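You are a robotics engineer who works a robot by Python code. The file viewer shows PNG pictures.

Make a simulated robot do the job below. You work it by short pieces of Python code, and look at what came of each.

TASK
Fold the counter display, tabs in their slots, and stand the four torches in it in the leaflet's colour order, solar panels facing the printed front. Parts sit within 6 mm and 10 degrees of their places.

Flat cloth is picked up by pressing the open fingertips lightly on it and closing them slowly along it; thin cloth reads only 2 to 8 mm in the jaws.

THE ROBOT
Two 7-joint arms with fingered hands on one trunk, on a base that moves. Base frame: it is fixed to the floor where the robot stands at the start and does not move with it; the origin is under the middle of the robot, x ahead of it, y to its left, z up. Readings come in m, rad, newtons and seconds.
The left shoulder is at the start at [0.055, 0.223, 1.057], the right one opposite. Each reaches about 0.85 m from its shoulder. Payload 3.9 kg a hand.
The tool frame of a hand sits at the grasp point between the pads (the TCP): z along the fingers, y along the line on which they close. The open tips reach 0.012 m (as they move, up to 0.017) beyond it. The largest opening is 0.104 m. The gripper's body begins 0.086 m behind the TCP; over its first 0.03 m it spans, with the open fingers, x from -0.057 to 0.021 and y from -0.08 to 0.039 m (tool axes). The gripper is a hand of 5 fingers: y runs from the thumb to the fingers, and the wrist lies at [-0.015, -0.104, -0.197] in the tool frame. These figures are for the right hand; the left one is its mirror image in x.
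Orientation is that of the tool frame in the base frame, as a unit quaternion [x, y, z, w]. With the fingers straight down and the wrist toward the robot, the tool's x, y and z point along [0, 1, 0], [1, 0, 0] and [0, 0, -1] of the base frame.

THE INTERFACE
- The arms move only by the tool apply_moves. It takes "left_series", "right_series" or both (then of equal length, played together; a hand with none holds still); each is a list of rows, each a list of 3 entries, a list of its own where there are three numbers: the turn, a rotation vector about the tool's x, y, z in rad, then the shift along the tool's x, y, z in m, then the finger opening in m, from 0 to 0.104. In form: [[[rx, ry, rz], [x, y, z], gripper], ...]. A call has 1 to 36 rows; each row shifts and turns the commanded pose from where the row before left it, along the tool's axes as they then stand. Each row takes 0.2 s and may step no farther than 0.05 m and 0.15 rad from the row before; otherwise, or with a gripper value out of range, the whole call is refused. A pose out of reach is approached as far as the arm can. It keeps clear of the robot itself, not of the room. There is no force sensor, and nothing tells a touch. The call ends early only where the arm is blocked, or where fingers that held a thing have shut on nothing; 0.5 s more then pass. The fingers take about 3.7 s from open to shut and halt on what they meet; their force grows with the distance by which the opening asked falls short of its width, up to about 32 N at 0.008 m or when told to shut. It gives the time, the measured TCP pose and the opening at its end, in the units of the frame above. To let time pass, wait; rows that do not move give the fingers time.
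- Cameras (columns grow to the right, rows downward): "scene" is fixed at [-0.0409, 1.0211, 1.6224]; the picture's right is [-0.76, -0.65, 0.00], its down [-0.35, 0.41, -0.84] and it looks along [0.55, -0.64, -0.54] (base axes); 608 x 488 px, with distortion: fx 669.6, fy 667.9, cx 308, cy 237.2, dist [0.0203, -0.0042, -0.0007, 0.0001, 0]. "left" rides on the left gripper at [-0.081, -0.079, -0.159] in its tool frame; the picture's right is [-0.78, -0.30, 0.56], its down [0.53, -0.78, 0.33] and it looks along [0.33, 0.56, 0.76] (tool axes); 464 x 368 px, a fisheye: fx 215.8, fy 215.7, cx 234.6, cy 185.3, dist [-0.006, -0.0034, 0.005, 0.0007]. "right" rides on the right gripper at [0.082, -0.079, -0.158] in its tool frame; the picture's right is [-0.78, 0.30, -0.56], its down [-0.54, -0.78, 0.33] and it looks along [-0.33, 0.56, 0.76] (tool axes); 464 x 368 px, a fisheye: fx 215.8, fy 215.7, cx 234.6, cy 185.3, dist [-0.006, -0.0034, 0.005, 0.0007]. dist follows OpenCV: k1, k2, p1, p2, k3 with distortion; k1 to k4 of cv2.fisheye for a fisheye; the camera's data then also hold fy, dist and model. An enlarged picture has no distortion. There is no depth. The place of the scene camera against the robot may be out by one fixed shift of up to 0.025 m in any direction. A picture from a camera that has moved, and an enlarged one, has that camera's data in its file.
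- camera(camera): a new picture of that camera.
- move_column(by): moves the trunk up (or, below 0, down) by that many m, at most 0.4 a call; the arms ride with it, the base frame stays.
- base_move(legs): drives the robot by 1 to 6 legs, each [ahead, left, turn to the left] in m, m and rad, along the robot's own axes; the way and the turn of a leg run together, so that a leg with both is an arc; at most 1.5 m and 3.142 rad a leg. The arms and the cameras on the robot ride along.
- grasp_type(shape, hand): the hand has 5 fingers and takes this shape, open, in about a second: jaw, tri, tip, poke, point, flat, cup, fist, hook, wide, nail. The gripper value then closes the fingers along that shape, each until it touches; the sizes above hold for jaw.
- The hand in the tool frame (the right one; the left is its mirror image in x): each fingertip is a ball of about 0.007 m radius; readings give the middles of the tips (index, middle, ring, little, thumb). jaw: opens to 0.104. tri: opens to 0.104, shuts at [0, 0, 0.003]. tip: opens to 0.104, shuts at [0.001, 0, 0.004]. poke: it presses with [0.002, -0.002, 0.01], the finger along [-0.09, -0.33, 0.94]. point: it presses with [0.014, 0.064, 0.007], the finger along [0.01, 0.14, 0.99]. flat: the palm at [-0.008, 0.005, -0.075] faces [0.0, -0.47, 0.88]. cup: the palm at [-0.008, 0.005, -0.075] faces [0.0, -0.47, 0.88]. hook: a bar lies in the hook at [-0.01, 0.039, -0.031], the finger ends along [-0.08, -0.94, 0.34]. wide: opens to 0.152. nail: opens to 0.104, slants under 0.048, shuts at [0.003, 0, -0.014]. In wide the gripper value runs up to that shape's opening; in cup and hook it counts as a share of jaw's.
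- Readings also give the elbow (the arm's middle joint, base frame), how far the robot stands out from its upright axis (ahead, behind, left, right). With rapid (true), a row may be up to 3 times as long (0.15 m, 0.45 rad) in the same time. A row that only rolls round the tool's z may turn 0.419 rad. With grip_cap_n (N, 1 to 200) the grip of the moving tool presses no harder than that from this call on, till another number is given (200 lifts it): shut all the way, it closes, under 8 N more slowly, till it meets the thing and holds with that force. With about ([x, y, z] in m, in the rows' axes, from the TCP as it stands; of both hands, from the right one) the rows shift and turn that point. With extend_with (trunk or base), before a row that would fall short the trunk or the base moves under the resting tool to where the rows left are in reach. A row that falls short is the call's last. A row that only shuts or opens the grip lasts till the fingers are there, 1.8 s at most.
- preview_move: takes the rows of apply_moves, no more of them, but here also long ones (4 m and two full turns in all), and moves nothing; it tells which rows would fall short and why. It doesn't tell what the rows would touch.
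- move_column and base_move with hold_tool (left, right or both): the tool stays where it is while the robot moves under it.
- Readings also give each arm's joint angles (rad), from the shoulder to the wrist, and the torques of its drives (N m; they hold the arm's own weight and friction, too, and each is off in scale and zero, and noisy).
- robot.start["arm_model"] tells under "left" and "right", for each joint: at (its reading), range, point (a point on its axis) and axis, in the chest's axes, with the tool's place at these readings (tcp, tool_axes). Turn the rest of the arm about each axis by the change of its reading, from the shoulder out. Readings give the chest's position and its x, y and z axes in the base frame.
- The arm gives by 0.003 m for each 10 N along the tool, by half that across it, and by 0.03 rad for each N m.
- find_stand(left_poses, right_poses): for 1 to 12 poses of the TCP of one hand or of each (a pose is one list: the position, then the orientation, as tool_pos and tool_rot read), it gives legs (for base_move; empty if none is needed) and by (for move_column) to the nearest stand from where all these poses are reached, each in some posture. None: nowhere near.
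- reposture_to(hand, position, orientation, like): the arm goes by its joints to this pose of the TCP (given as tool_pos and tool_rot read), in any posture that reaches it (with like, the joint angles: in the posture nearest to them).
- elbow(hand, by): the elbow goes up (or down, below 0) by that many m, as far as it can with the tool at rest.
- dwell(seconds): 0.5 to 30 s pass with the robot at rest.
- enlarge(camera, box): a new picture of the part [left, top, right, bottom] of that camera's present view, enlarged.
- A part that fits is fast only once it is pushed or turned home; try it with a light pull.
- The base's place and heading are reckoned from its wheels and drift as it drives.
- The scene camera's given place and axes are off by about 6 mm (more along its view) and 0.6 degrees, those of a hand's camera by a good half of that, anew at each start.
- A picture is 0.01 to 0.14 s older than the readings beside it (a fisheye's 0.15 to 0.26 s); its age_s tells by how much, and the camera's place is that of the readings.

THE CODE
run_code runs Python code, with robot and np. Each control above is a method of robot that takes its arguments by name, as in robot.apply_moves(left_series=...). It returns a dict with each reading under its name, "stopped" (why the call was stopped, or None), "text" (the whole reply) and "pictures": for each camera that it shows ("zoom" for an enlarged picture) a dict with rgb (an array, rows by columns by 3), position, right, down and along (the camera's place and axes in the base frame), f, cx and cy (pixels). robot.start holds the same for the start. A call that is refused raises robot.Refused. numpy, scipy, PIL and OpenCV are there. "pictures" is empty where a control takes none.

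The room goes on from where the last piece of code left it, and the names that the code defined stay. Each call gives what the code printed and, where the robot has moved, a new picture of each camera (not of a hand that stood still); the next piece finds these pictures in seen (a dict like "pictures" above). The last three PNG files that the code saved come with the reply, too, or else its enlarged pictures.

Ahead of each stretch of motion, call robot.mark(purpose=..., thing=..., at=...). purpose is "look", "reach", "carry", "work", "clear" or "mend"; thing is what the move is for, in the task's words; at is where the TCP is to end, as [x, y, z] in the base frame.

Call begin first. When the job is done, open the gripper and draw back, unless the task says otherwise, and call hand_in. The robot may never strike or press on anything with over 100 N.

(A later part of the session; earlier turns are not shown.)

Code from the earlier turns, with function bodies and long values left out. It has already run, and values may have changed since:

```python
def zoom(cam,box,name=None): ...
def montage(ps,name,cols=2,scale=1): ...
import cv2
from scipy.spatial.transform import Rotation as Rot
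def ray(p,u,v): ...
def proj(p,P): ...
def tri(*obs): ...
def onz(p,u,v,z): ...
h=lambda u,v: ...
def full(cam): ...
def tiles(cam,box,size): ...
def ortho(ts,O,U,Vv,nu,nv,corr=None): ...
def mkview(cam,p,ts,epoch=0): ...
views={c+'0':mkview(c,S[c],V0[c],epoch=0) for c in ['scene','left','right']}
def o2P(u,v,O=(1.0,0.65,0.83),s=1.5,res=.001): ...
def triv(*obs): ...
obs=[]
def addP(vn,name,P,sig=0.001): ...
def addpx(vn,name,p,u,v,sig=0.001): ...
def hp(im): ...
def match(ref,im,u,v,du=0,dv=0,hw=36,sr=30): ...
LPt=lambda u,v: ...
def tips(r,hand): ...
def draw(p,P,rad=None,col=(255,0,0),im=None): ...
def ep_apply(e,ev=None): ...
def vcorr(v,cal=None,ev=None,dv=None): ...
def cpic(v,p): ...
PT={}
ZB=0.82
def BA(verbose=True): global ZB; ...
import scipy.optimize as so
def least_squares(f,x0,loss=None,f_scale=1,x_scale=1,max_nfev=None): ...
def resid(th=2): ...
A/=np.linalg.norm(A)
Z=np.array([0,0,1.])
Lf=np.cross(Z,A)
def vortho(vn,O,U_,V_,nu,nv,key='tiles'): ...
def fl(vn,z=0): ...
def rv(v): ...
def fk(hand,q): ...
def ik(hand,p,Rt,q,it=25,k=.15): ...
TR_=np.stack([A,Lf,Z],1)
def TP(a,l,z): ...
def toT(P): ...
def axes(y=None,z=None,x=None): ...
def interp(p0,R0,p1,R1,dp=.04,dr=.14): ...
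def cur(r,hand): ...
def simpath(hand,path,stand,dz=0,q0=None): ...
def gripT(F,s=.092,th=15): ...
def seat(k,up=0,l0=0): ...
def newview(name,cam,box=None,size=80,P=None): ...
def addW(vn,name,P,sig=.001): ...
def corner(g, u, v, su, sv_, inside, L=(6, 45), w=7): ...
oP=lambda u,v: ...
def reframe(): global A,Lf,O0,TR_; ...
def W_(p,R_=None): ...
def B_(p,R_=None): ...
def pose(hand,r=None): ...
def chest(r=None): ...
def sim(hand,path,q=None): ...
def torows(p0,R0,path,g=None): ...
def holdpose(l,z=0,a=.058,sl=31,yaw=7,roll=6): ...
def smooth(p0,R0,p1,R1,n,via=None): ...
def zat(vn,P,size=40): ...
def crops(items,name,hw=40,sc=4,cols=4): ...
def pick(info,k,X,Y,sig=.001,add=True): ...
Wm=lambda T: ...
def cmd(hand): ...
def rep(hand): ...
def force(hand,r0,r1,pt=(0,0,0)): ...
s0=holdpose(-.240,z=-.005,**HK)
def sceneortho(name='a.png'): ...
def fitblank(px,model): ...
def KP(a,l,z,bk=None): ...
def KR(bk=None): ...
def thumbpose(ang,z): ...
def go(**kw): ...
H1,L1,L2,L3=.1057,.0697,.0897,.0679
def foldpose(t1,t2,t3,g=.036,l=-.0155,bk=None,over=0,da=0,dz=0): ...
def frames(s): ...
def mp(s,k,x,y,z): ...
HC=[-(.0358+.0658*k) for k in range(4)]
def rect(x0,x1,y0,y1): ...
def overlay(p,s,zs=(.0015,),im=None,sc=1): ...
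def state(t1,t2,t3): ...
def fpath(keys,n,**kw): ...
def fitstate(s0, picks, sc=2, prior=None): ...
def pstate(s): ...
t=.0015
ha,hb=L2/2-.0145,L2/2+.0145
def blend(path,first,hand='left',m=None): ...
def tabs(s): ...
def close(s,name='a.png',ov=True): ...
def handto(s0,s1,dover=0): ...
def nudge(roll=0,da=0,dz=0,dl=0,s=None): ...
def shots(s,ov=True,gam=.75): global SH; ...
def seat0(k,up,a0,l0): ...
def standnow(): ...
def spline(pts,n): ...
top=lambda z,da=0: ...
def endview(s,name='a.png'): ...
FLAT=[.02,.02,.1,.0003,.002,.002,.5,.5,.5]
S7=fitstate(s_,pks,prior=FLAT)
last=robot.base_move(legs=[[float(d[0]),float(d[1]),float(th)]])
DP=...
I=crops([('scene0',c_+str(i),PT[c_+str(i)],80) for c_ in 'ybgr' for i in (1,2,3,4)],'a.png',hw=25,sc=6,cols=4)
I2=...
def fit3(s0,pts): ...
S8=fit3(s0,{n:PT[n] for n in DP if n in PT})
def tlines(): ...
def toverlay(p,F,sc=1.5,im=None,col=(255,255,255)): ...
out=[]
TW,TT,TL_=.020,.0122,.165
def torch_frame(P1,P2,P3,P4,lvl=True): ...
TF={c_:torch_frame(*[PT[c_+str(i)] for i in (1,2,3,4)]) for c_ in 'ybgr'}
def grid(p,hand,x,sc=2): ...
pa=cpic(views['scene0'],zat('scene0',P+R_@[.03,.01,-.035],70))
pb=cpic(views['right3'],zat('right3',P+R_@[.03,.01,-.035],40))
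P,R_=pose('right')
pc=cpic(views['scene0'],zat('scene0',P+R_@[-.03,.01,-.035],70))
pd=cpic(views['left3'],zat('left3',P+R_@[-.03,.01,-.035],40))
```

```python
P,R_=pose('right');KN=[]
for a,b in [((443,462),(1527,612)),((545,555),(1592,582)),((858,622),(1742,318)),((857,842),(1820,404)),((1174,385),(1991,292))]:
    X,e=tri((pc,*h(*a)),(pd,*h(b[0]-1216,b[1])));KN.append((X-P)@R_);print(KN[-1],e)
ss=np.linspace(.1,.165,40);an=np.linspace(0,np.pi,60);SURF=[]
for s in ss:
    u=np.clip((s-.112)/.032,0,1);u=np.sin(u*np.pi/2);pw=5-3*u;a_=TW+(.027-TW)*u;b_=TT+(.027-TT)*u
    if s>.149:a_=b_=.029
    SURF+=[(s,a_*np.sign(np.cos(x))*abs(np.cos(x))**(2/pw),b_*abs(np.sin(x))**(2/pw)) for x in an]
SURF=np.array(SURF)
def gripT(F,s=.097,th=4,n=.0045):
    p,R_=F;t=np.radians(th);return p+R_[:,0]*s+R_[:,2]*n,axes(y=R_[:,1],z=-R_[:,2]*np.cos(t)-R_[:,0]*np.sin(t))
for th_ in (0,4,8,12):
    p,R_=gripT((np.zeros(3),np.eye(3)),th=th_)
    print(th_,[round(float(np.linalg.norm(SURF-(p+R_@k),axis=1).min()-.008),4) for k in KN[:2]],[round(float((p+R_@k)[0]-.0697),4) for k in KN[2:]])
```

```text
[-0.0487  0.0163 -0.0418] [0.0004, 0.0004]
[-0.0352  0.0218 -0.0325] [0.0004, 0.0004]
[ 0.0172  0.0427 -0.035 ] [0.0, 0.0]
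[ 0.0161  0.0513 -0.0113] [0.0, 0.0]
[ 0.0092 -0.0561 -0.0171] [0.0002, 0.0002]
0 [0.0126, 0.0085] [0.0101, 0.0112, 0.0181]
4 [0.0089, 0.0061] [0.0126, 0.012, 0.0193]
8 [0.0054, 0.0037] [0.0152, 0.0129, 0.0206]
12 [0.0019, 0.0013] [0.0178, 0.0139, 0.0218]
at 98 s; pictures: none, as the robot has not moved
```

```python
def up(F,z): return F[0]+Z*z,F[1]
g=gripT(TF['b']);c=cmd('right')
path=spline([c,up(g,.055),g],12)
print(sim('right',path)[-1]);print(robot.preview_move(right_series=torows(*c,path,.058))['text'][:30])
robot.mark(purpose='reach',thing='blue torch',at=B_(g[0]).tolist())
go(right=path,gr=.058,show='right')
def intorch(F): print('tips in torch frame',((Wm(tips(last,'right'))[[0,1,4]]-F[0])@F[1]*1000).round(1).tolist())
intorch(TF['b'])
def tview(F,name='a.png',cams=(('scene',110),('right',150)),s=.07):
    out=[]
    for cam,size in cams:
        v=newview('n'+cam,cam);p=SH[cam]=cpic(v,zat('n'+cam,F[0]+F[1][:,0]*s,size));p['rgb']=np.clip((p['rgb']/255.)**.75*290,0,255).astype(np.uint8);out.append(toverlay(p,F))
    montage(out,name,cols=len(out))
tview(TF['b'])
```

```text
(array([ 1.4088,  0.8015, -1.1168,  1.4665,  1.8444, -1.3731, -1.0013]), 0.0, 0.63, array([-0.1281, -0.7249,  0.1694]))
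every row is in reach
right fi
right t=101.0 T[ 0.1191 -0.4695  0.024 ] w=0.057 err mm [ 0.1 -1.  -0.8] deg [-0.19  0.27 -0.24]
   q [1.555, 0.846, -1.344, 1.477, 1.97, -1.271, -1.035] tq [15.91, -0.84, 7.83, 1.36, 0.61, 0.4, -0.14]
   tips [[0.0084, 0.0364, 0.0043], [-0.0087, 0.0361, 0.0041], [-0.0245, -0.0071, -0.0544], [-0.0363, -0.0078, -0.0618], [0.0003, -0.0362, 0.0032]]
tips in torch frame [[88.4, 35.4, -0.1], [105.5, 35.1, -1.1], [96.3, -37.2, 0.7]]
at 101 s; pictures: scene, right, a.png
```

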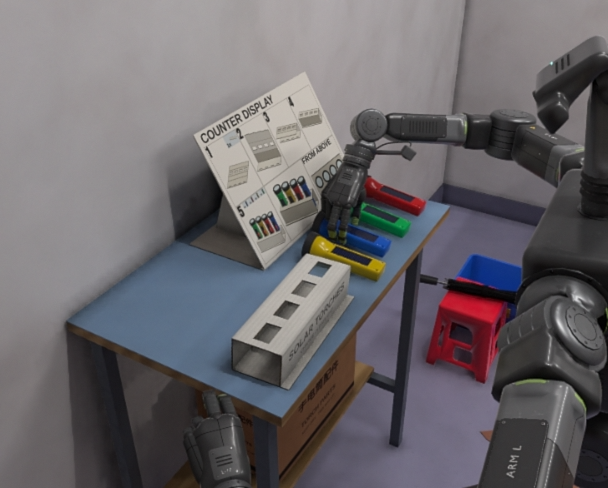

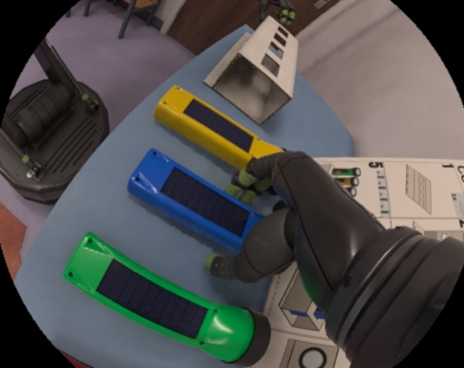

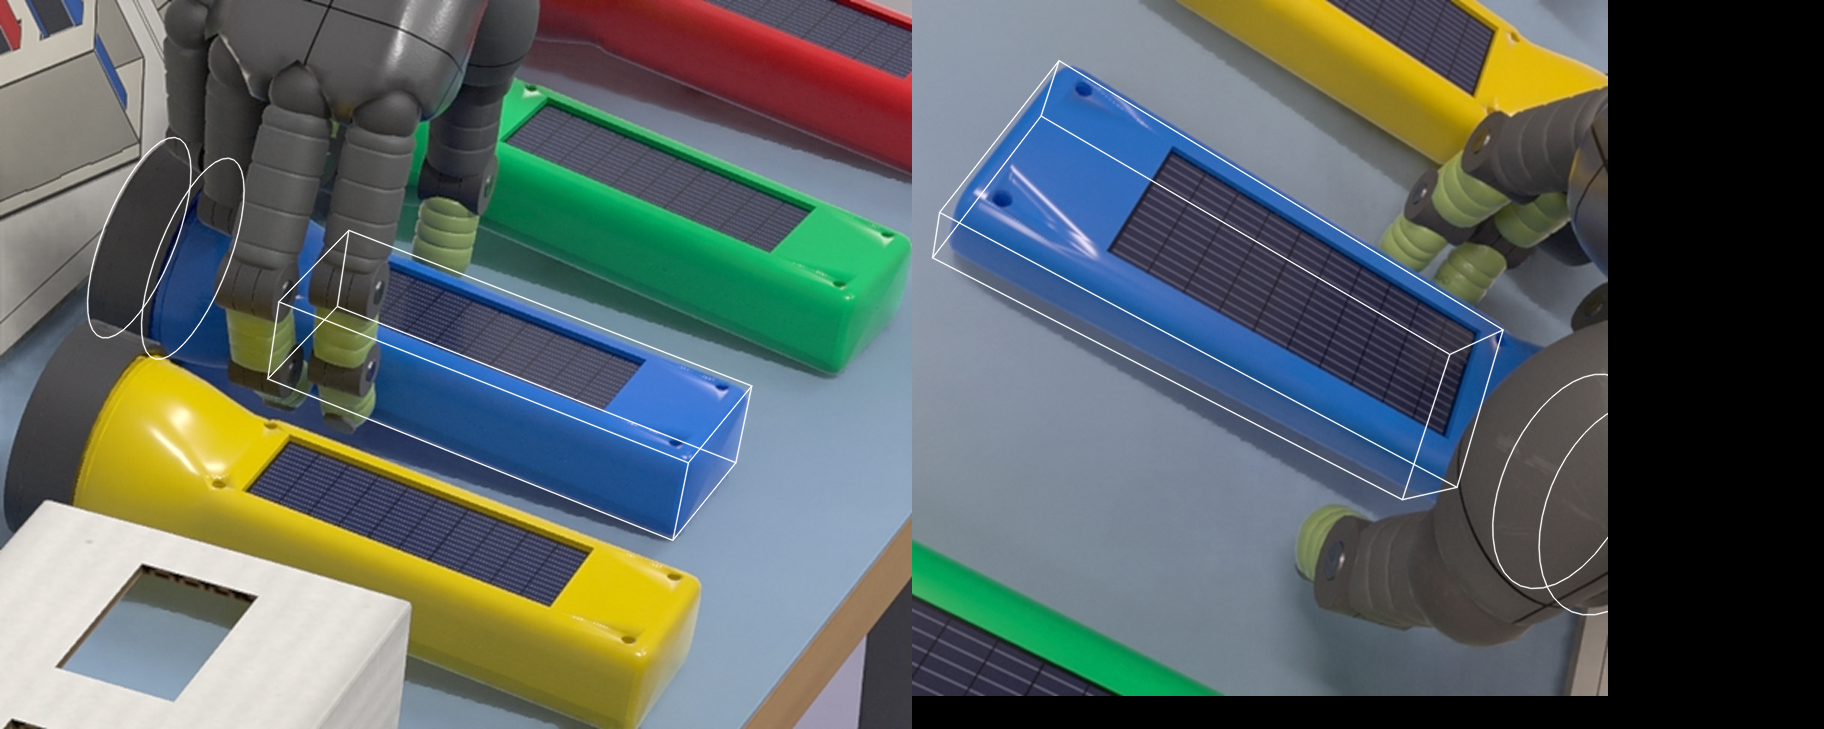

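```python
GC=.028
go(right=[g],gr=GC,show='right');intorch(TF['b']);tview(TF['b'])
def seat(k,z,s=None,back=0):
    s=SD if s is None else s;R0=TR_@rv([0,0,s[2]]);P=mp(s,2,L2/2,HC[k],0).copy();P[2]=ZB+z
    return P+R0[:,0]*back,np.stack([Z,R0[:,1],-R0[:,0]],1)
SD=S8.copy()
def rel(F,H): return (H[0]-F[0])@F[1],F[1].T@H[1]
def hand_at(F,Gr): return F[0]+F[1]@Gr[0],F[1]@Gr[1]
def torch_at(H,Gr): R_=H[1]@Gr[1].T;return H[0]-R_@Gr[0],R_
def mixR(R0,R1,u): return rv(Rot.from_matrix(R1@R0.T).as_rotvec()*u)@R0
Gr=rel(TF['b'],pose('right'));c=cmd('right');pre=hand_at(seat(3,.083),Gr)
w1=(c[0]+Z*.05-A*.008,mixR(c[1],pre[1],.06));w2=((c[0]+pre[0])/2*[1,1,0]+Z*(pre[0][2]-.012)-Lf*.02,mixR(c[1],pre[1],.6))
path=spline([c,w1,w2,up(pre,.004)],21)+[pre]
for x,o in list(zip(path,sim('right',path)))[1::2]:
    F=torch_at(x,Gr);print(toT(F[0]),toT(F[0]+F[1][:,0]*TL_),toT(x[0]+x[1]@[.082,-.079,-.158]),o[1:])
print(robot.preview_move(right_series=torows(*c,path+[hand_at(seat(3,0),Gr)],GC))['text'][:300],max(np.linalg.norm(r_[0]) for r_ in torows(*c,path,.03)))
```

```text
right t=102.3 T[ 0.1174 -0.4705  0.0249] w=0.0326 err mm [-1.5 -2.   0.1] deg [-0.19  0.27 -0.24]
   q [1.555, 0.848, -1.344, 1.48, 1.97, -1.271, -1.033] tq [16.21, -0.27, 7.72, 1.33, 0.7, 0.56, -0.19]
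   tips [[0.008, 0.0256, 0.0044], [-0.009, 0.0266, 0.0035], [-0.0233, -0.0074, -0.0613], [-0.0363, -0.0072, -0.0666], [-0.0008, -0.0244, 0.0027]]
tips in torch frame [[87.2, 23.7, 0.9], [104.3, 24.6, 0.5], [95.9, -26.4, 2.1]]
[ 0.0213 -0.4691  0.0333] [ 0.1846 -0.4656  0.0572] [ 0.0235 -0.5498  0.2036] (0.0, 0.65, array([-0.1322, -0.733 ,  0.1876]))
[ 0.0178 -0.4684  0.0538] [ 0.1791 -0.4647  0.0883] [ 0.0091 -0.5495  0.2236] (0.0, 0.65, array([-0.1386, -0.7401,  0.1926]))
[ 0.0168 -0.4604  0.068 ] [ 0.1725 -0.4565  0.1225] [-0.013  -0.5425  0.235 ] (0.0, 0.71, array([-0.1485, -0.7499,  0.1984]))
[ 0.0212 -0.4424  0.0773] [ 0.1637 -0.4384  0.1604] [-0.0394 -0.526   0.235 ] (0.0, 0.63, array([-0.1585, -0.7587,  0.2018]))
[ 0.0306 -0.4176  0.0826] [ 0.1513 -0.4139  0.195 ] [-0.0626 -0.503   0.2224] (0.0, 0.45, array([-0.1646, -0.7634,  0.202 ]))
[ 0.0412 -0.391   0.0843] [ 0.1364 -0.3878  0.2191] [-0.0781 -0.478   0.2014] (0.0, 0.31, array([-0.1637, -0.762 ,  0.1967]))
[ 0.0494 -0.3644  0.0838] [ 0.1206 -0.3618  0.2326] [-0.0874 -0.4526  0.1787] (0.0, 0.21, array([-0.155 , -0.7527,  0.1837]))
[ 0.0566 -0.3348  0.0846] [ 0.1044 -0.333   0.2425] [-0.0927 -0.4241  0.157 ] (0.0, 0.14, array([-0.1392, -0.7333,  0.1629]))
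[ 0.0625 -0.3045  0.0858] [ 0.0887 -0.3035  0.2486] [-0.0949 -0.3946  0.1372] (0.0, 0.11, array([-0.1232, -0.7062,  0.1373]))
[ 0.0669 -0.276   0.0867] [ 0.0747 -0.2757  0.2515] [-0.095  -0.3667  0.1197] (0.0, 0.1, array([-0.1126, -0.6762,  0.11  ]))
[ 0.0686 -0.2631  0.083 ] [ 0.0686 -0.2631  0.248 ] [-0.0946 -0.354   0.1081] (0.0, 0.11, array([-0.1132, -0.6609,  0.0902]))
every row is in reach
right fingertips at the last pose, as now bent (base frame): [[0.588, 0.279, 0.909], [0.589, 0.279, 0.926], [0.536, 0.231, 0.946], [0.531, 0.23, 0.958], [0.6, 0.23, 0.917]] 0.11182826076924501
at 102 s; pictures: scene, right, a.png
```

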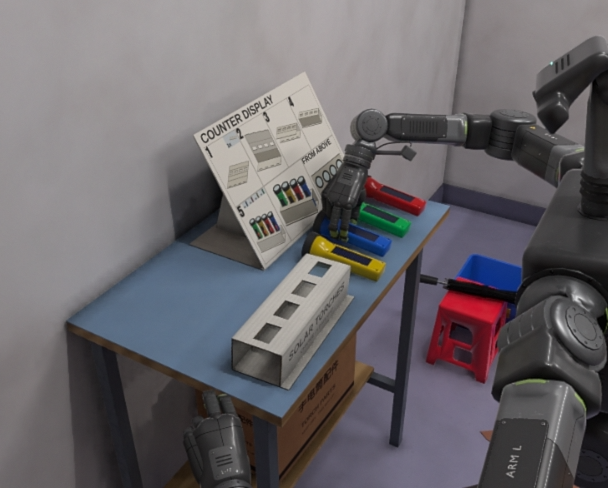

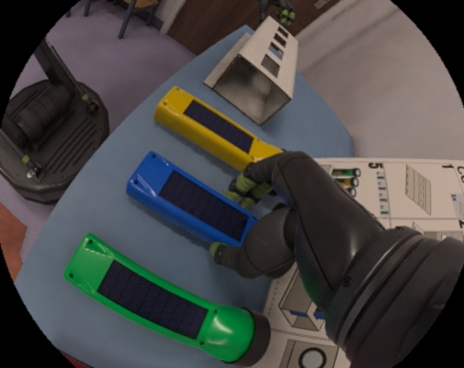

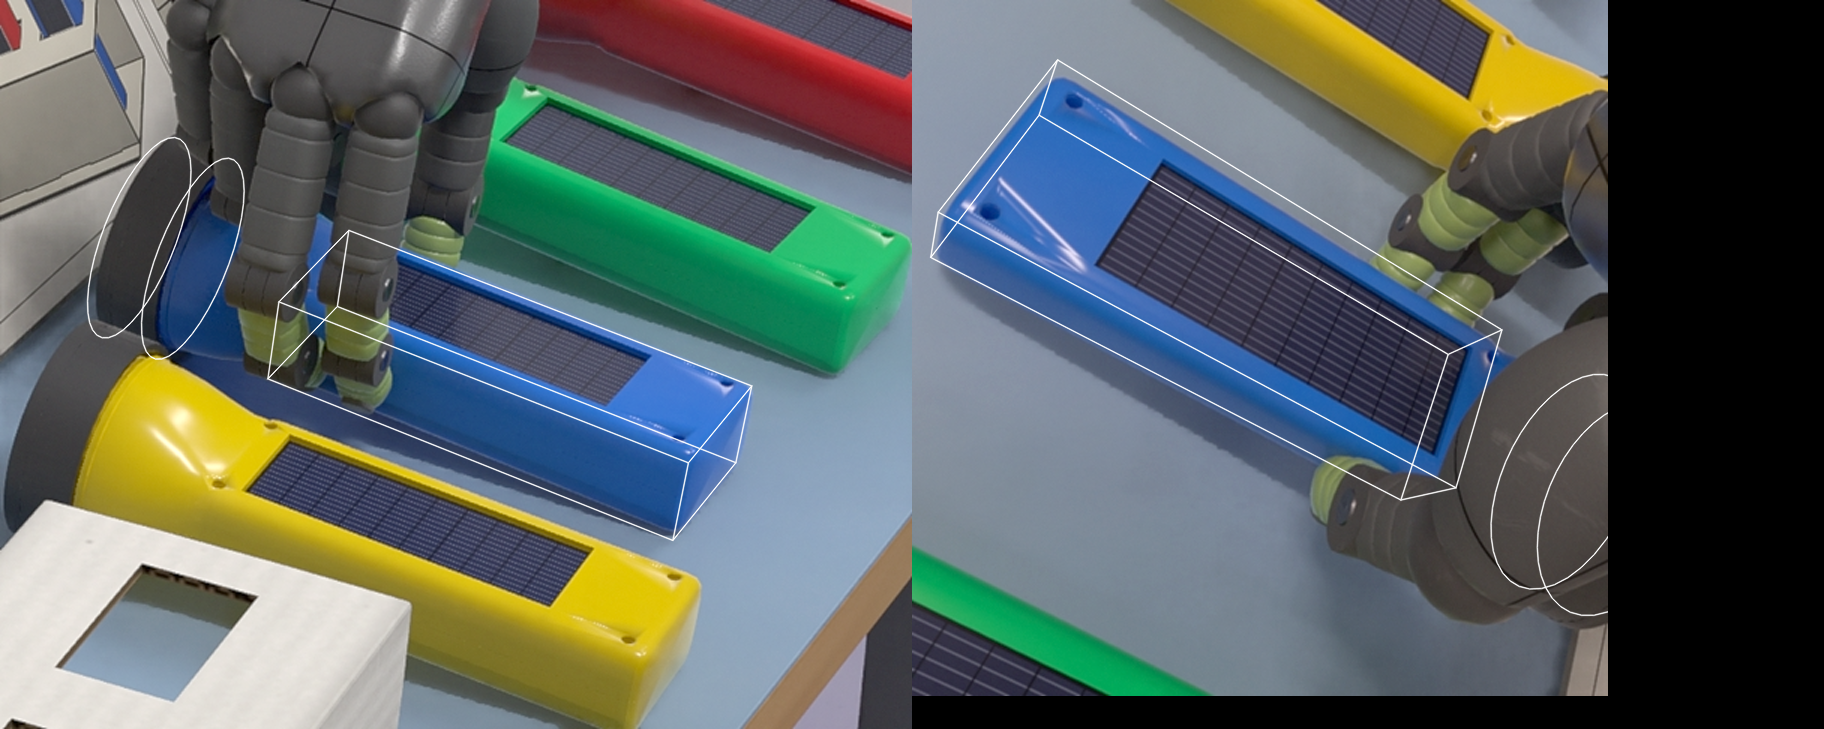

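```python
GC=.023
def carry(k,Gr,n=21):
    c=cmd('right');pre=hand_at(seat(k,.081),Gr)
    w1=(c[0]+Z*.05-A*.008,mixR(c[1],pre[1],.06));w2=((c[0]+pre[0])/2*[1,1,0]+Z*(pre[0][2]+.0),mixR(c[1],pre[1],.6))
    return spline([c,w1,w2,up(pre,.008)],n)+[pre]
path=carry(3,Gr)
robot.mark(purpose='carry',thing='blue torch',at=B_(hand_at(seat(3,0),Gr)[0]).tolist())
go(right=path,gr=GC,show='right')
F=torch_at(pose('right'),Gr);tview(F,cams=(('scene',130),('right',170),('left',110)),s=.06)
```

```text
right t=107.2 T[ 0.0636 -0.2636  0.1753] w=0.0324 err mm [-0.3  1.7 -1.1] deg [ 0.23  0.1  -0.3 ]
   q [1.388, 0.628, -1.365, 2.402, -0.003, -1.056, -0.213] tq [12.88, -1.25, 7.13, 1.76, -0.98, 0.53, -0.21]
   tips [[0.0083, 0.0258, 0.0042], [-0.01, 0.0262, 0.0038], [-0.0256, -0.0032, -0.0658], [-0.0372, -0.0051, -0.0699], [-0.0015, -0.0255, 0.003]]
at 107 s; pictures: scene, right
```

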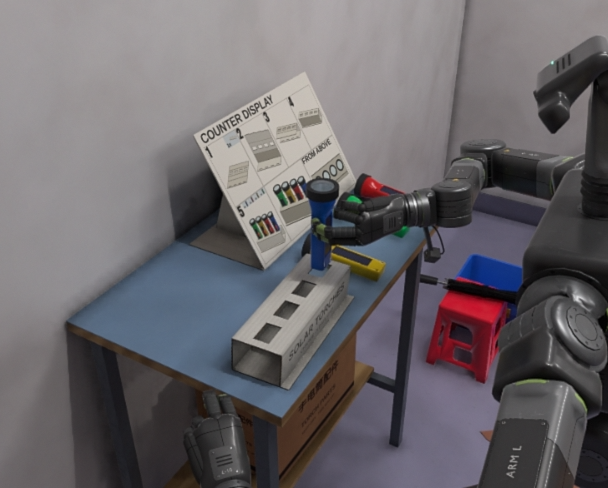

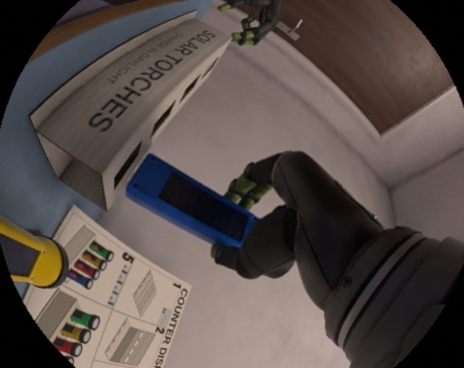

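View /workdir/runs/start0/a.png

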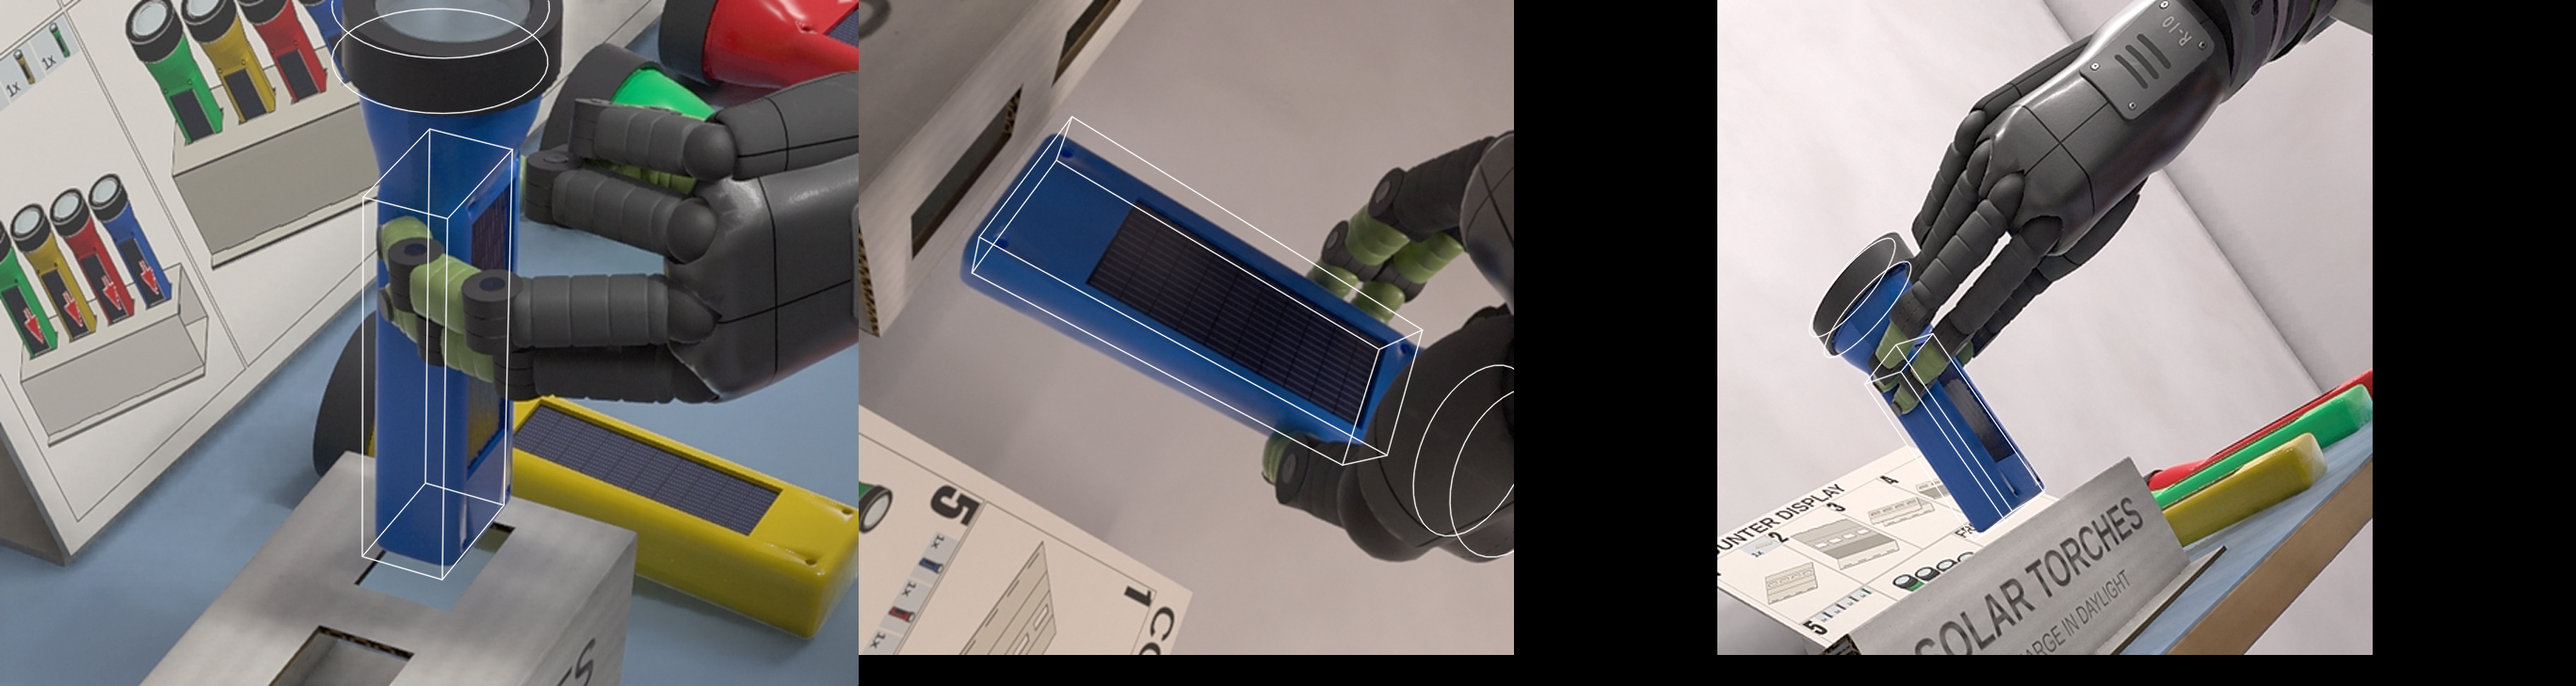

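```python
TM={'s3':(.006,.0145,TT),'s4':(.006,-.0145,TT),'s1':(.114,.0144,TT),'s2':(.114,-.0144,TT)}
# panel corners from the close view at the pick-up
p=cpic(views['right3'],views['right3']['pic'])
def tcrops(F,name='b.png',items=(('scene','s3',70),('scene','s4',70),('right','s3',70),('right','s4',70),('right','s1',70),('left','s3',50),('left','s4',50),('left','s1',50))):
    return crops([('n'+cam,n,F[0]+F[1]@np.array(TM[n]),sz) for cam,n,sz in items],name,hw=50,sc=3,cols=4)
I=tcrops(F,'m1.png')
```

```text
at 107 s; pictures: m1.png
```

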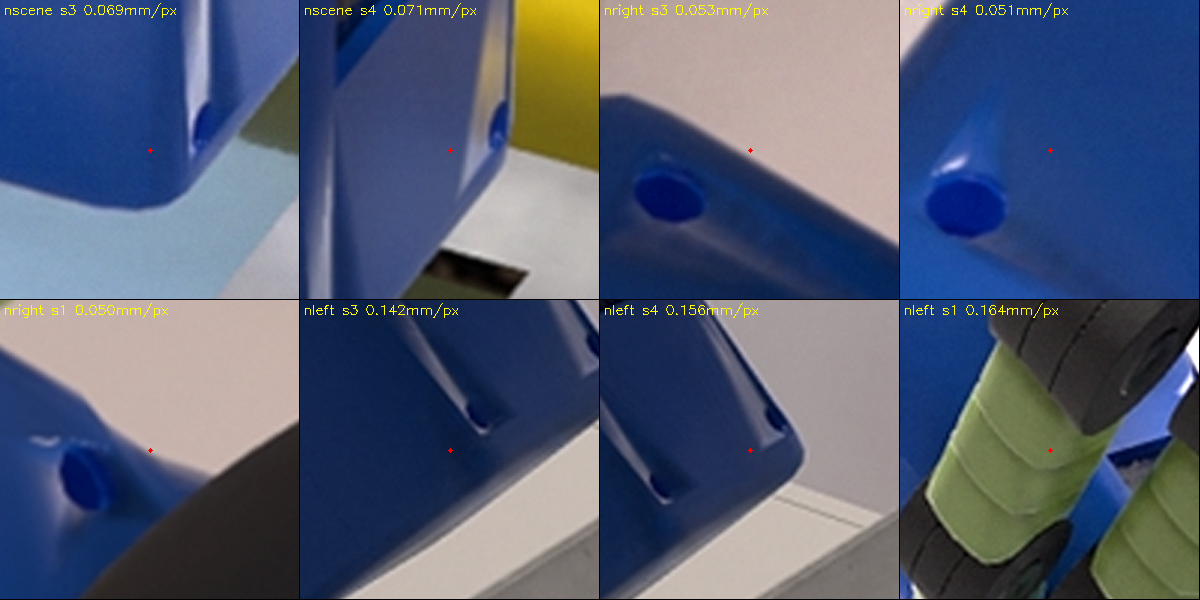

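```python
I2=crops([('nscene','s1',F[0]+F[1]@np.array(TM['s1']),70)]+[('n'+cam,n,mp(SD,*DP[n]),sz) for cam,n,sz in [('scene','D1',70),('right','D1',70),('right','D2',70),('right','D0',70),('left','D0',50)]],'m2.png',hw=50,sc=3,cols=3)
def fittorch(F,I,pk,sig=dict(nscene=.0003,nright=.0006,nleft=.0015)):
    R_=[(pick(Ii,k,X,Y,add=False),np.array(TM[Ii[k][1]]),sig[Ii[k][0]]) for Ii,d in zip(I,pk) for k,(X,Y) in d.items()]
    def mk(x): return F[0]+x[:3],rv(x[3:])@F[1]
    def f(x):
        p,Q=mk(x);out=[]
        for (o,d),m,s in R_: X=p+Q@m-o;out.append((X-d*(X@d))/s)
        return np.concatenate(out+[x/np.array([.01]*3+[.05]*3)])
    r_=so.least_squares(f,np.zeros(6));print('res',[round(float(np.linalg.norm(e)*s*1000),1) for e,(_,_,s) in zip(r_.fun[:-6].reshape(-1,3),R_)]);return mk(r_.x)
def vsseat(F,k):
    S_=seat(k,0);R0=TR_@rv([0,0,SD[2]])
    print('tail vs hole middle (back,left,up) mm',((F[0]-S_[0])@R0*1000).round(1),'turn about (back,left,up) deg',np.degrees(Rot.from_matrix(F[1]@S_[1].T).as_rotvec()@R0).round(1))
vsseat(F,3)
pk1={0:(203,125),1:(498,121),2:(669,196),3:(966,204),4:(85,478),5:(476,415),6:(774,419)}
F1=fittorch(F,[I],[pk1]);vsseat(F1,3)
```

```text
tail vs hole middle (back,left,up) mm [-0.3  2.1 79.9] turn about (back,left,up) deg [ 0.2  0.1 -0.3]
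res [0.4, 0.1, 0.4, 1.1, 0.4, 2.8, 1.8]
tail vs hole middle (back,left,up) mm [-2.  -3.4 78.7] turn about (back,left,up) deg [-1.5  2.2 -0.2]
at 107 s; pictures: m2.png
```

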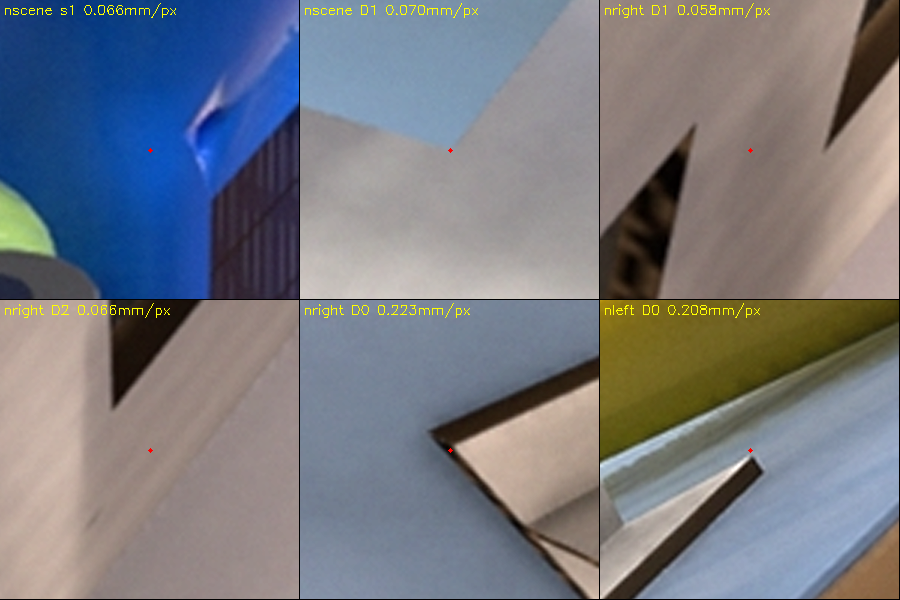

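```python
for k in range(4):
    DP[f'FL{k}']=(2,hb,HC[k]+.0224,-t);DP[f'BR{k}']=(2,ha,HC[k]-.0224,-t);DP[f'FR{k}']=(2,hb,HC[k]-.0224,-t);DP[f'BL{k}']=(2,ha,HC[k]+.0224,-t)
def mcrops(F,items,name,cols=5):
    return crops([('n'+cam,n,(F[0]+F[1]@np.array(TM[n])) if n in TM else mp(SD,*DP[n]),sz) for cam,n,sz in items],name,hw=50,sc=3,cols=cols)
def jointfit(F,Is,pks,sig=dict(nscene=.0003,nright=.001,nleft=.001)):
    global SD
    R_=[(pick(Ii,k,X,Y,add=False),Ii[k][1],Ii[k][0]) for Ii,d in zip(Is,pks) for k,(X,Y) in d.items()]
    def mk(x):
        s=SD.copy();s[:3]+=x[18:21];return (F[0]+x[:3],rv(x[3:6])@F[1]),s
    pr=np.array([.01]*3+[.05]*3+[.003]*3+[.006]*3+[.0015]*3+[.003]*3+[.003,.003,.01])
    def f(x):
        (p,Q),s=mk(x);out=[]
        for (o,d),n,cam in R_:
            if cam!='nscene': dx=x[6:12] if cam=='nright' else x[12:18];o=o+dx[:3];d=rv(dx[3:])@d
            X=(p+Q@np.array(TM[n]) if n in TM else mp(s,*DP[n]))-o;out.append((X/np.linalg.norm(X)-d)/sig[cam])
        return np.concatenate(out+[x/pr])
    r_=so.least_squares(f,np.zeros(21),x_scale=pr);x=r_.x
    C=np.linalg.inv(r_.jac.T@r_.jac)[:3,:3]
    print('res/sig',np.linalg.norm(r_.fun[:-21].reshape(-1,3),axis=1).round(1),'sd',(np.sqrt(np.diag(TR_.T@C@TR_))*1000).round(1))
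    print('right cam',(x[6:9]@TR_*1000).round(1),np.degrees(x[9:12]@TR_).round(2),'display',(x[18:21]*1000).round(1))
    Fn,SD=mk(x);return Fn
I3=mcrops(F,[('right','FL0',70),('right','FL2',70),('right','BR2',70),('right','FR3',70),('right','D4',70),('scene','FR3',70),('scene','FL0',70),('scene','D0',70),('left','D4',50),('left','D6',50)],'m3.png')
```

```text
at 107 s; pictures: m3.png
```

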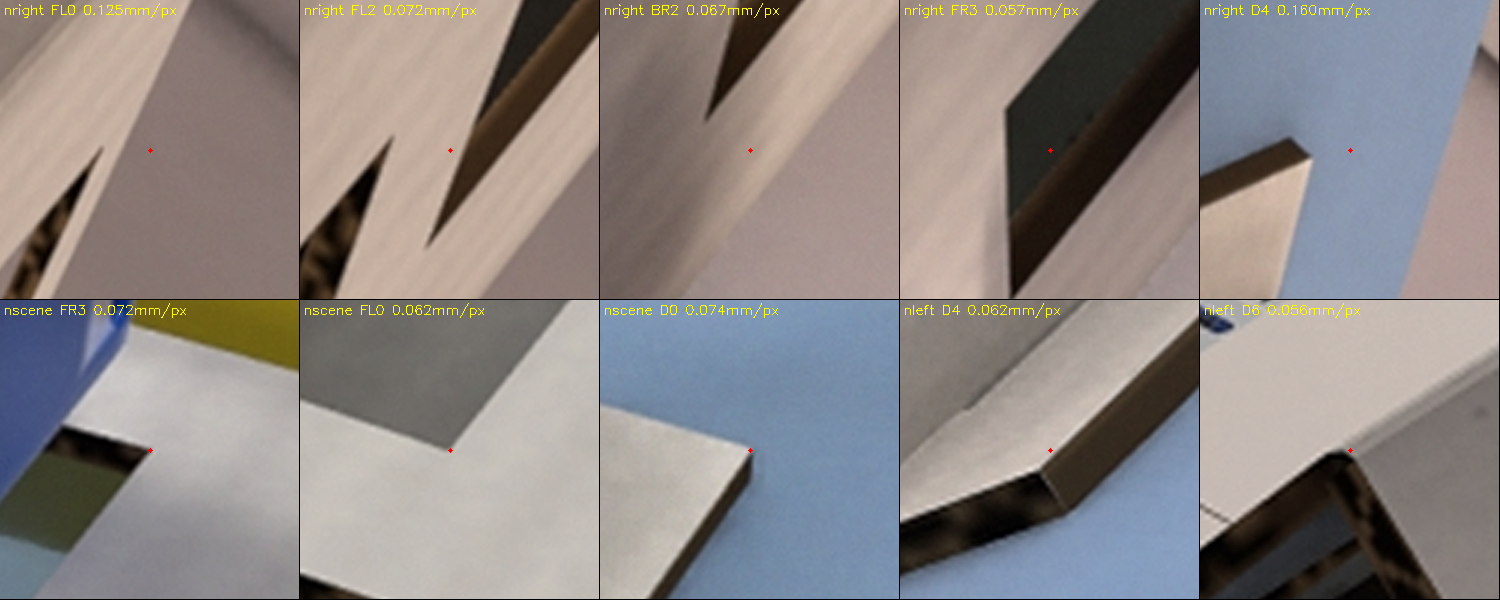

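```python
pk2={0:(203,128),1:(451,149),2:(697,121),3:(112,411),4:(454,446),5:(753,456)}
pk3={0:(104,144),1:(395,132),2:(704,125),3:(1005,108),4:(1313,158),5:(152,449),6:(449,450),7:(753,450),8:(1039,470),9:(1334,474)}
F1=jointfit(F,[I,I2,I3],[pk1,pk2,pk3]);vsseat(F1,3)
print(last['chest position'],last['chest axes'],last['robot x, y, heading'])
```

```text
res/sig [2.9 2.6 1.6 1.1 1.1 1.1 0.5 2.2 1.8 0.9 0.8 1.  1.1 1.  1.2 0.5 1.3 0.5 1.7 1.9 1.7 0.4 0.8] sd [0.3 0.3 0.2]
right cam [-3.9 -1.5  2.8] [ 0.21 -0.13 -0.01] display [-0.2  0.9 -1.6]
tail vs hole middle (back,left,up) mm [-1.6 -3.1 81.3] turn about (back,left,up) deg [-0.2 -0.2  0.2]
[0.1371, 0.1511, 1.0652] [[0.9679, 0.1967, -0.1564], [-0.1994, 0.9799, -0.0015], [0.1529, 0.0326, 0.9877]] [0.1235, 0.1484, 0.2]
at 107 s; pictures: none, as the robot has not moved
```

```python
Gc=rel(F1,cmd('right'))
path=[hand_at(seat(3,z,back=.0003),Gc) for z in (.079,.076,.072,.067,.062)]
go(right=path,gr=GC,show='right')
def dview(F,k,name):
    out=[]
    for cam,size in (('scene',70),('right',110),('left',70)):
        v=newview('n'+cam,cam);p=cpic(v,zat('n'+cam,seat(k,.07)[0],size));p['rgb']=np.clip((p['rgb']/255.)**.75*290,0,255).astype(np.uint8);out.append(toverlay(p,F,sc=1.2))
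    montage(out,name,cols=3)
TW=.019;dview(seat(3,.062,back=.0003),3,'m4.png')
```

```text
right t=108.6 T[ 0.066  -0.2619  0.1569] w=0.0324 err mm [ 0.1  0.5 -0.3] deg [ 0.08  0.09 -0.13]
   q [1.335, 0.625, -1.384, 2.384, -0.07, -1.035, -0.208] tq [12.56, -1.3, 6.54, 1.98, -1.13, 0.36, -0.19]
   tips [[0.0083, 0.0258, 0.0042], [-0.01, 0.0262, 0.0038], [-0.0256, -0.0032, -0.0658], [-0.0372, -0.0051, -0.0699], [-0.0015, -0.0255, 0.003]]
at 109 s; pictures: scene, right
```

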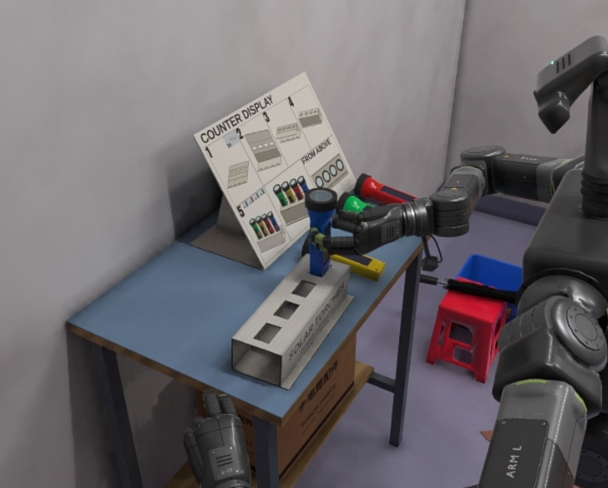

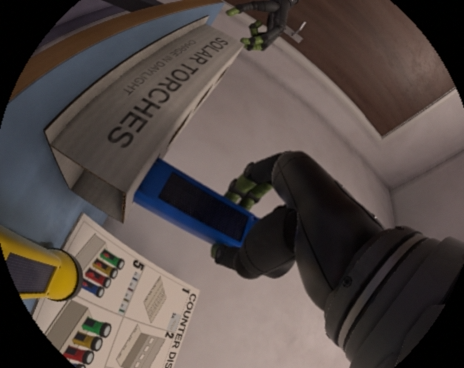

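View /workdir/runs/start0/m4.png

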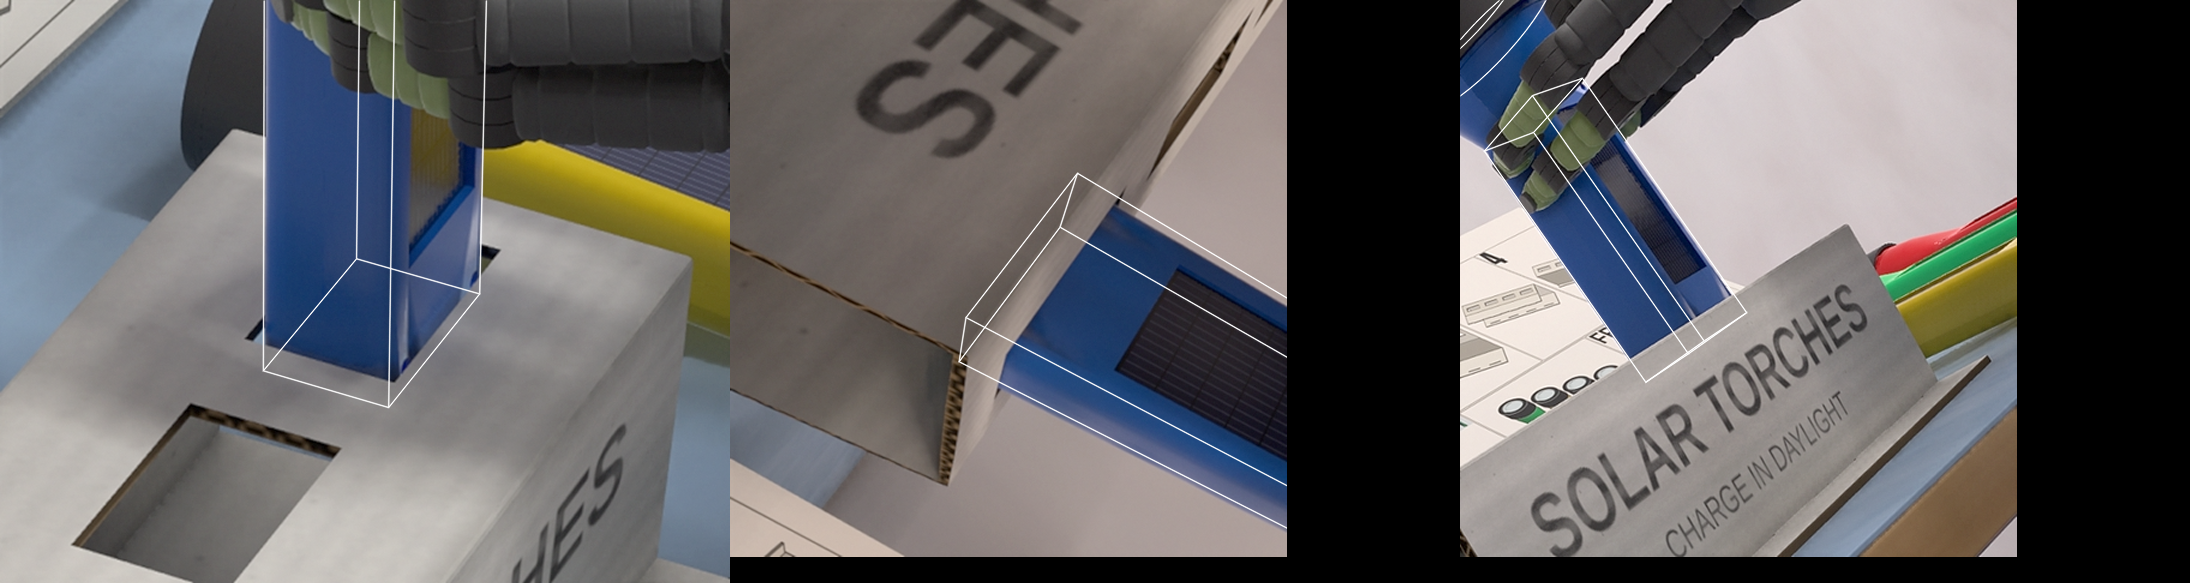

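```python
def seat(k,z,s=None,back=0,left=0):
    s=SD if s is None else s;R0=TR_@rv([0,0,s[2]]);P=mp(s,2,L2/2,HC[k],0).copy();P[2]=ZB+z
    return P+R0[:,0]*back+R0[:,1]*left,np.stack([Z,R0[:,1],-R0[:,0]],1)
r6=last
e=hand_at(seat(3,.004,back=.0012,left=-.0006),Gc);e2=up(e,-.0045)
go(right=smooth(*cmd('right'),*e,7)+smooth(*e,*e2,2),gr=GC,show='right');print(force('right',r6,last))
def dview(F,k,name):
    out=[]
    for cam,size,z in (('scene',56,.07),('right',130,.07),('left',60,.07)):
        v=newview('n'+cam,cam);p=cpic(v,zat('n'+cam,seat(k,z)[0],size));out.append(np.clip((p['rgb']/255.)**.7*290,0,255).astype(np.uint8))
    montage(out,name,cols=3)
dview(None,3,'m4.png')
```

```text
right t=110.8 T[ 0.0657 -0.2621  0.0957] w=0.032 err mm [-1.2  0.8  1. ] deg [ 0.07 -0.07  0.03]
   q [1.171, 0.642, -1.45, 2.318, -0.307, -0.935, -0.152] tq [10.29, -0.41, 5.58, 2.7, -0.41, 0.22, -0.09]
   tips [[0.0083, 0.0258, 0.0042], [-0.01, 0.0262, 0.0038], [-0.0256, -0.0032, -0.0658], [-0.0372, -0.0051, -0.0699], [-0.0015, -0.0255, 0.003]]
[4.455  2.8256 2.6542]
at 111 s; pictures: scene, right, m4.png
```

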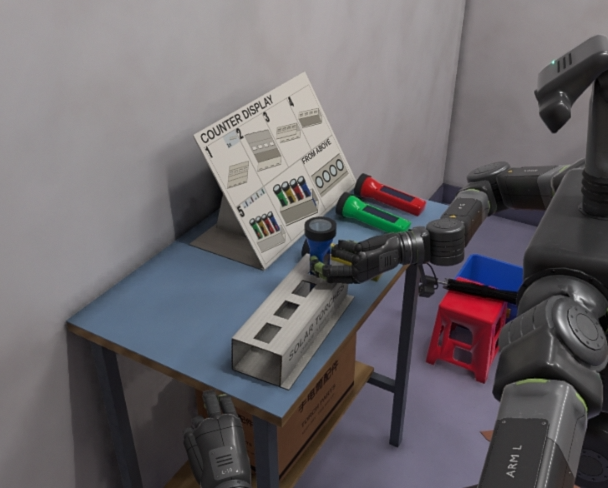

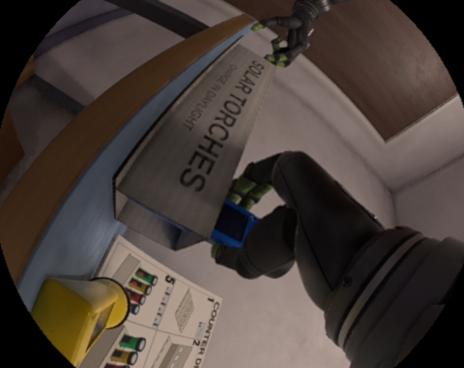

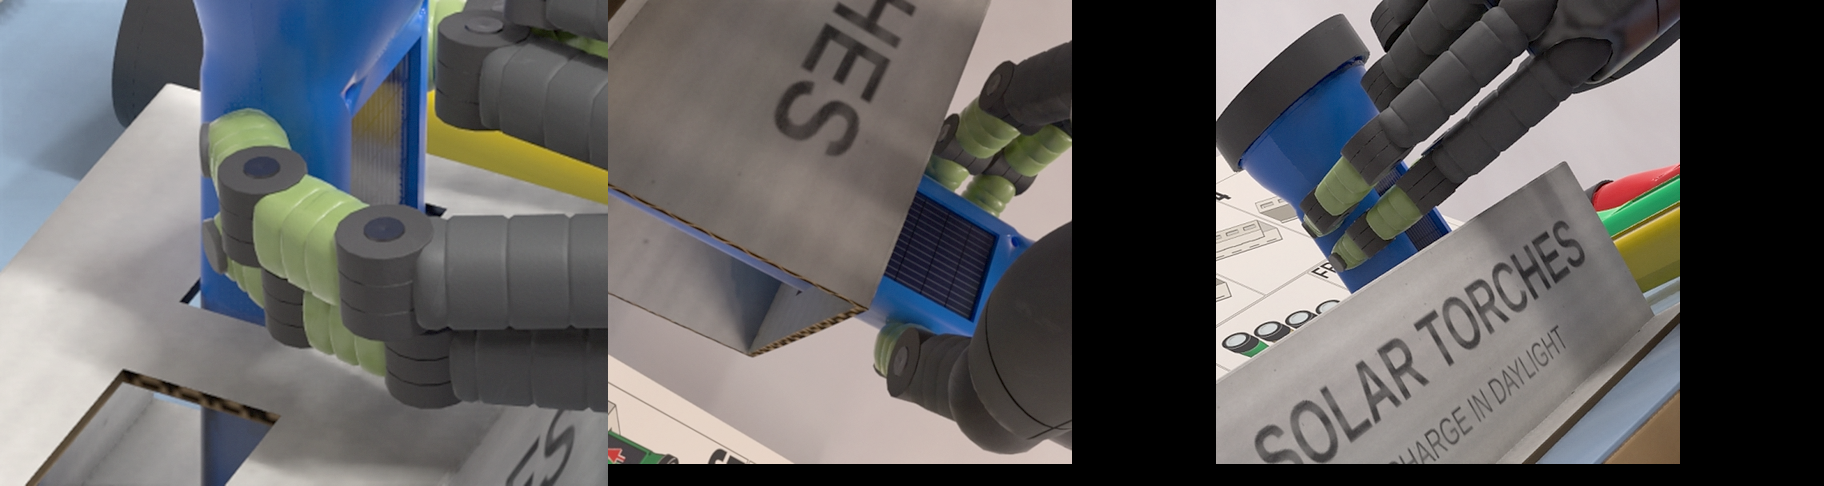

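```python
print(toT(pose('right')[0]), toT(cmd('right')[0]))
print(last['text'])
```

```text
[ 0.0657 -0.2621  0.0957] [ 0.0669 -0.2629  0.0947]
t: 110.8
left_tool_pos: [0.486, 0.6136, 0.8501]
left_tool_rot: [0.77, 0.44, 0.23, 0.401]
left_grip_width: 0.0589
left_shape: tri
left_fingertips: [[-0.009, 0.0367, 0.0038], [0.0092, 0.0367, 0.0044], [0.0261, -0.0071, -0.0551], [0.0372, -0.0088, -0.0615], [-0.0003, -0.0382, 0.0028]]
left_joint angles: [-0.787, 1.386, 0.471, 1.733, 0.36, 0.792, 0.862]
left_joint torques: [4.45, 5.75, 8.1, 2.57, 0.55, 1.21, -0.04]
left_elbow: [0.0351, 0.686, 1.0169]
right_tool_pos: [0.5927, 0.2567, 0.9181]
right_tool_rot: [-0.089, 0.728, 0.088, 0.674]
right_grip_width: 0.032
right_shape: tri
right_fingertips: [[0.0083, 0.0258, 0.0042], [-0.01, 0.0262, 0.0038], [-0.0256, -0.0032, -0.0658], [-0.0372, -0.0051, -0.0699], [-0.0015, -0.0255, 0.003]]
right_joint angles: [1.171, 0.642, -1.45, 2.318, -0.307, -0.935, -0.152]
right_joint torques: [10.29, -0.41, 5.58, 2.7, -0.41, 0.22, -0.09]
right_elbow: [0.488, -0.1912, 0.9183]
right joints allow a turn about the tool's z of: [2.443, -2.967]
trunk travel left (down, up): [-0.182, 0.209]
robot x, y, heading: [0.1235, 0.1484, 0.2]
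stands out: [0.498, 0.422, 0.612, 0.467]
chest position: [0.1367, 0.1513, 1.0657]
chest axes: [[0.9681, 0.1968, -0.1549], [-0.1995, 0.9799, -0.0016], [0.1515, 0.0324, 0.9879]]
at 111 s; pictures: none, as the robot has not moved
```

```python
Fb=torch_at(cmd('right'),Gc);vsseat(Fb,3)
tview(Fb,'a.png',cams=(('scene',130),('right',200),('left',120)))
dview(None,3,'b.png')
r=robot.camera(camera='scene');r2=robot.camera(camera='right');r3=robot.camera(camera='left')
montage([r['pictures']['scene']['rgb'],r2['pictures']['right']['rgb'],r3['pictures']['left']['rgb']],'c.png',cols=3)
print(TM, HC, L2)
print({c:(toT(TF[c][0]),(TF[c][1].T@TR_).round(3)) for c in TF})
```

```text
tail vs hole middle (back,left,up) mm [ 1.2 -0.6 -0.5] turn about (back,left,up) deg [-0. -0. -0.]
{'s3': (0.006, 0.0145, 0.0122), 's4': (0.006, -0.0145, 0.0122), 's1': (0.114, 0.0144, 0.0122), 's2': (0.114, -0.0144, 0.0122)} [-0.0358, -0.1016, -0.1674, -0.2332] 0.0897
{'y': (array([-0.0023, -0.3876,  0.0103]), array([[ 0.994,  0.048,  0.101],
       [-0.048,  0.999,  0.   ],
       [-0.101, -0.005,  0.995]])), 'b': (array([ 0.023 , -0.4701,  0.01  ]), array([[ 0.994,  0.017,  0.106],
       [-0.017,  1.   ,  0.   ],
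       [-0.106, -0.002,  0.994]])), 'g': (array([ 0.0165, -0.5597,  0.0099]), array([[ 0.993, -0.041,  0.107],
       [ 0.042,  0.999,  0.   ],
       [-0.107,  0.004,  0.994]])), 'r': (array([ 0.0214, -0.6624,  0.0098]), array([[ 0.994, -0.039,  0.105],
       [ 0.039,  0.999,  0.   ],
       [-0.105,  0.004,  0.994]]))}
at 111 s; pictures: b.png, c.png
```

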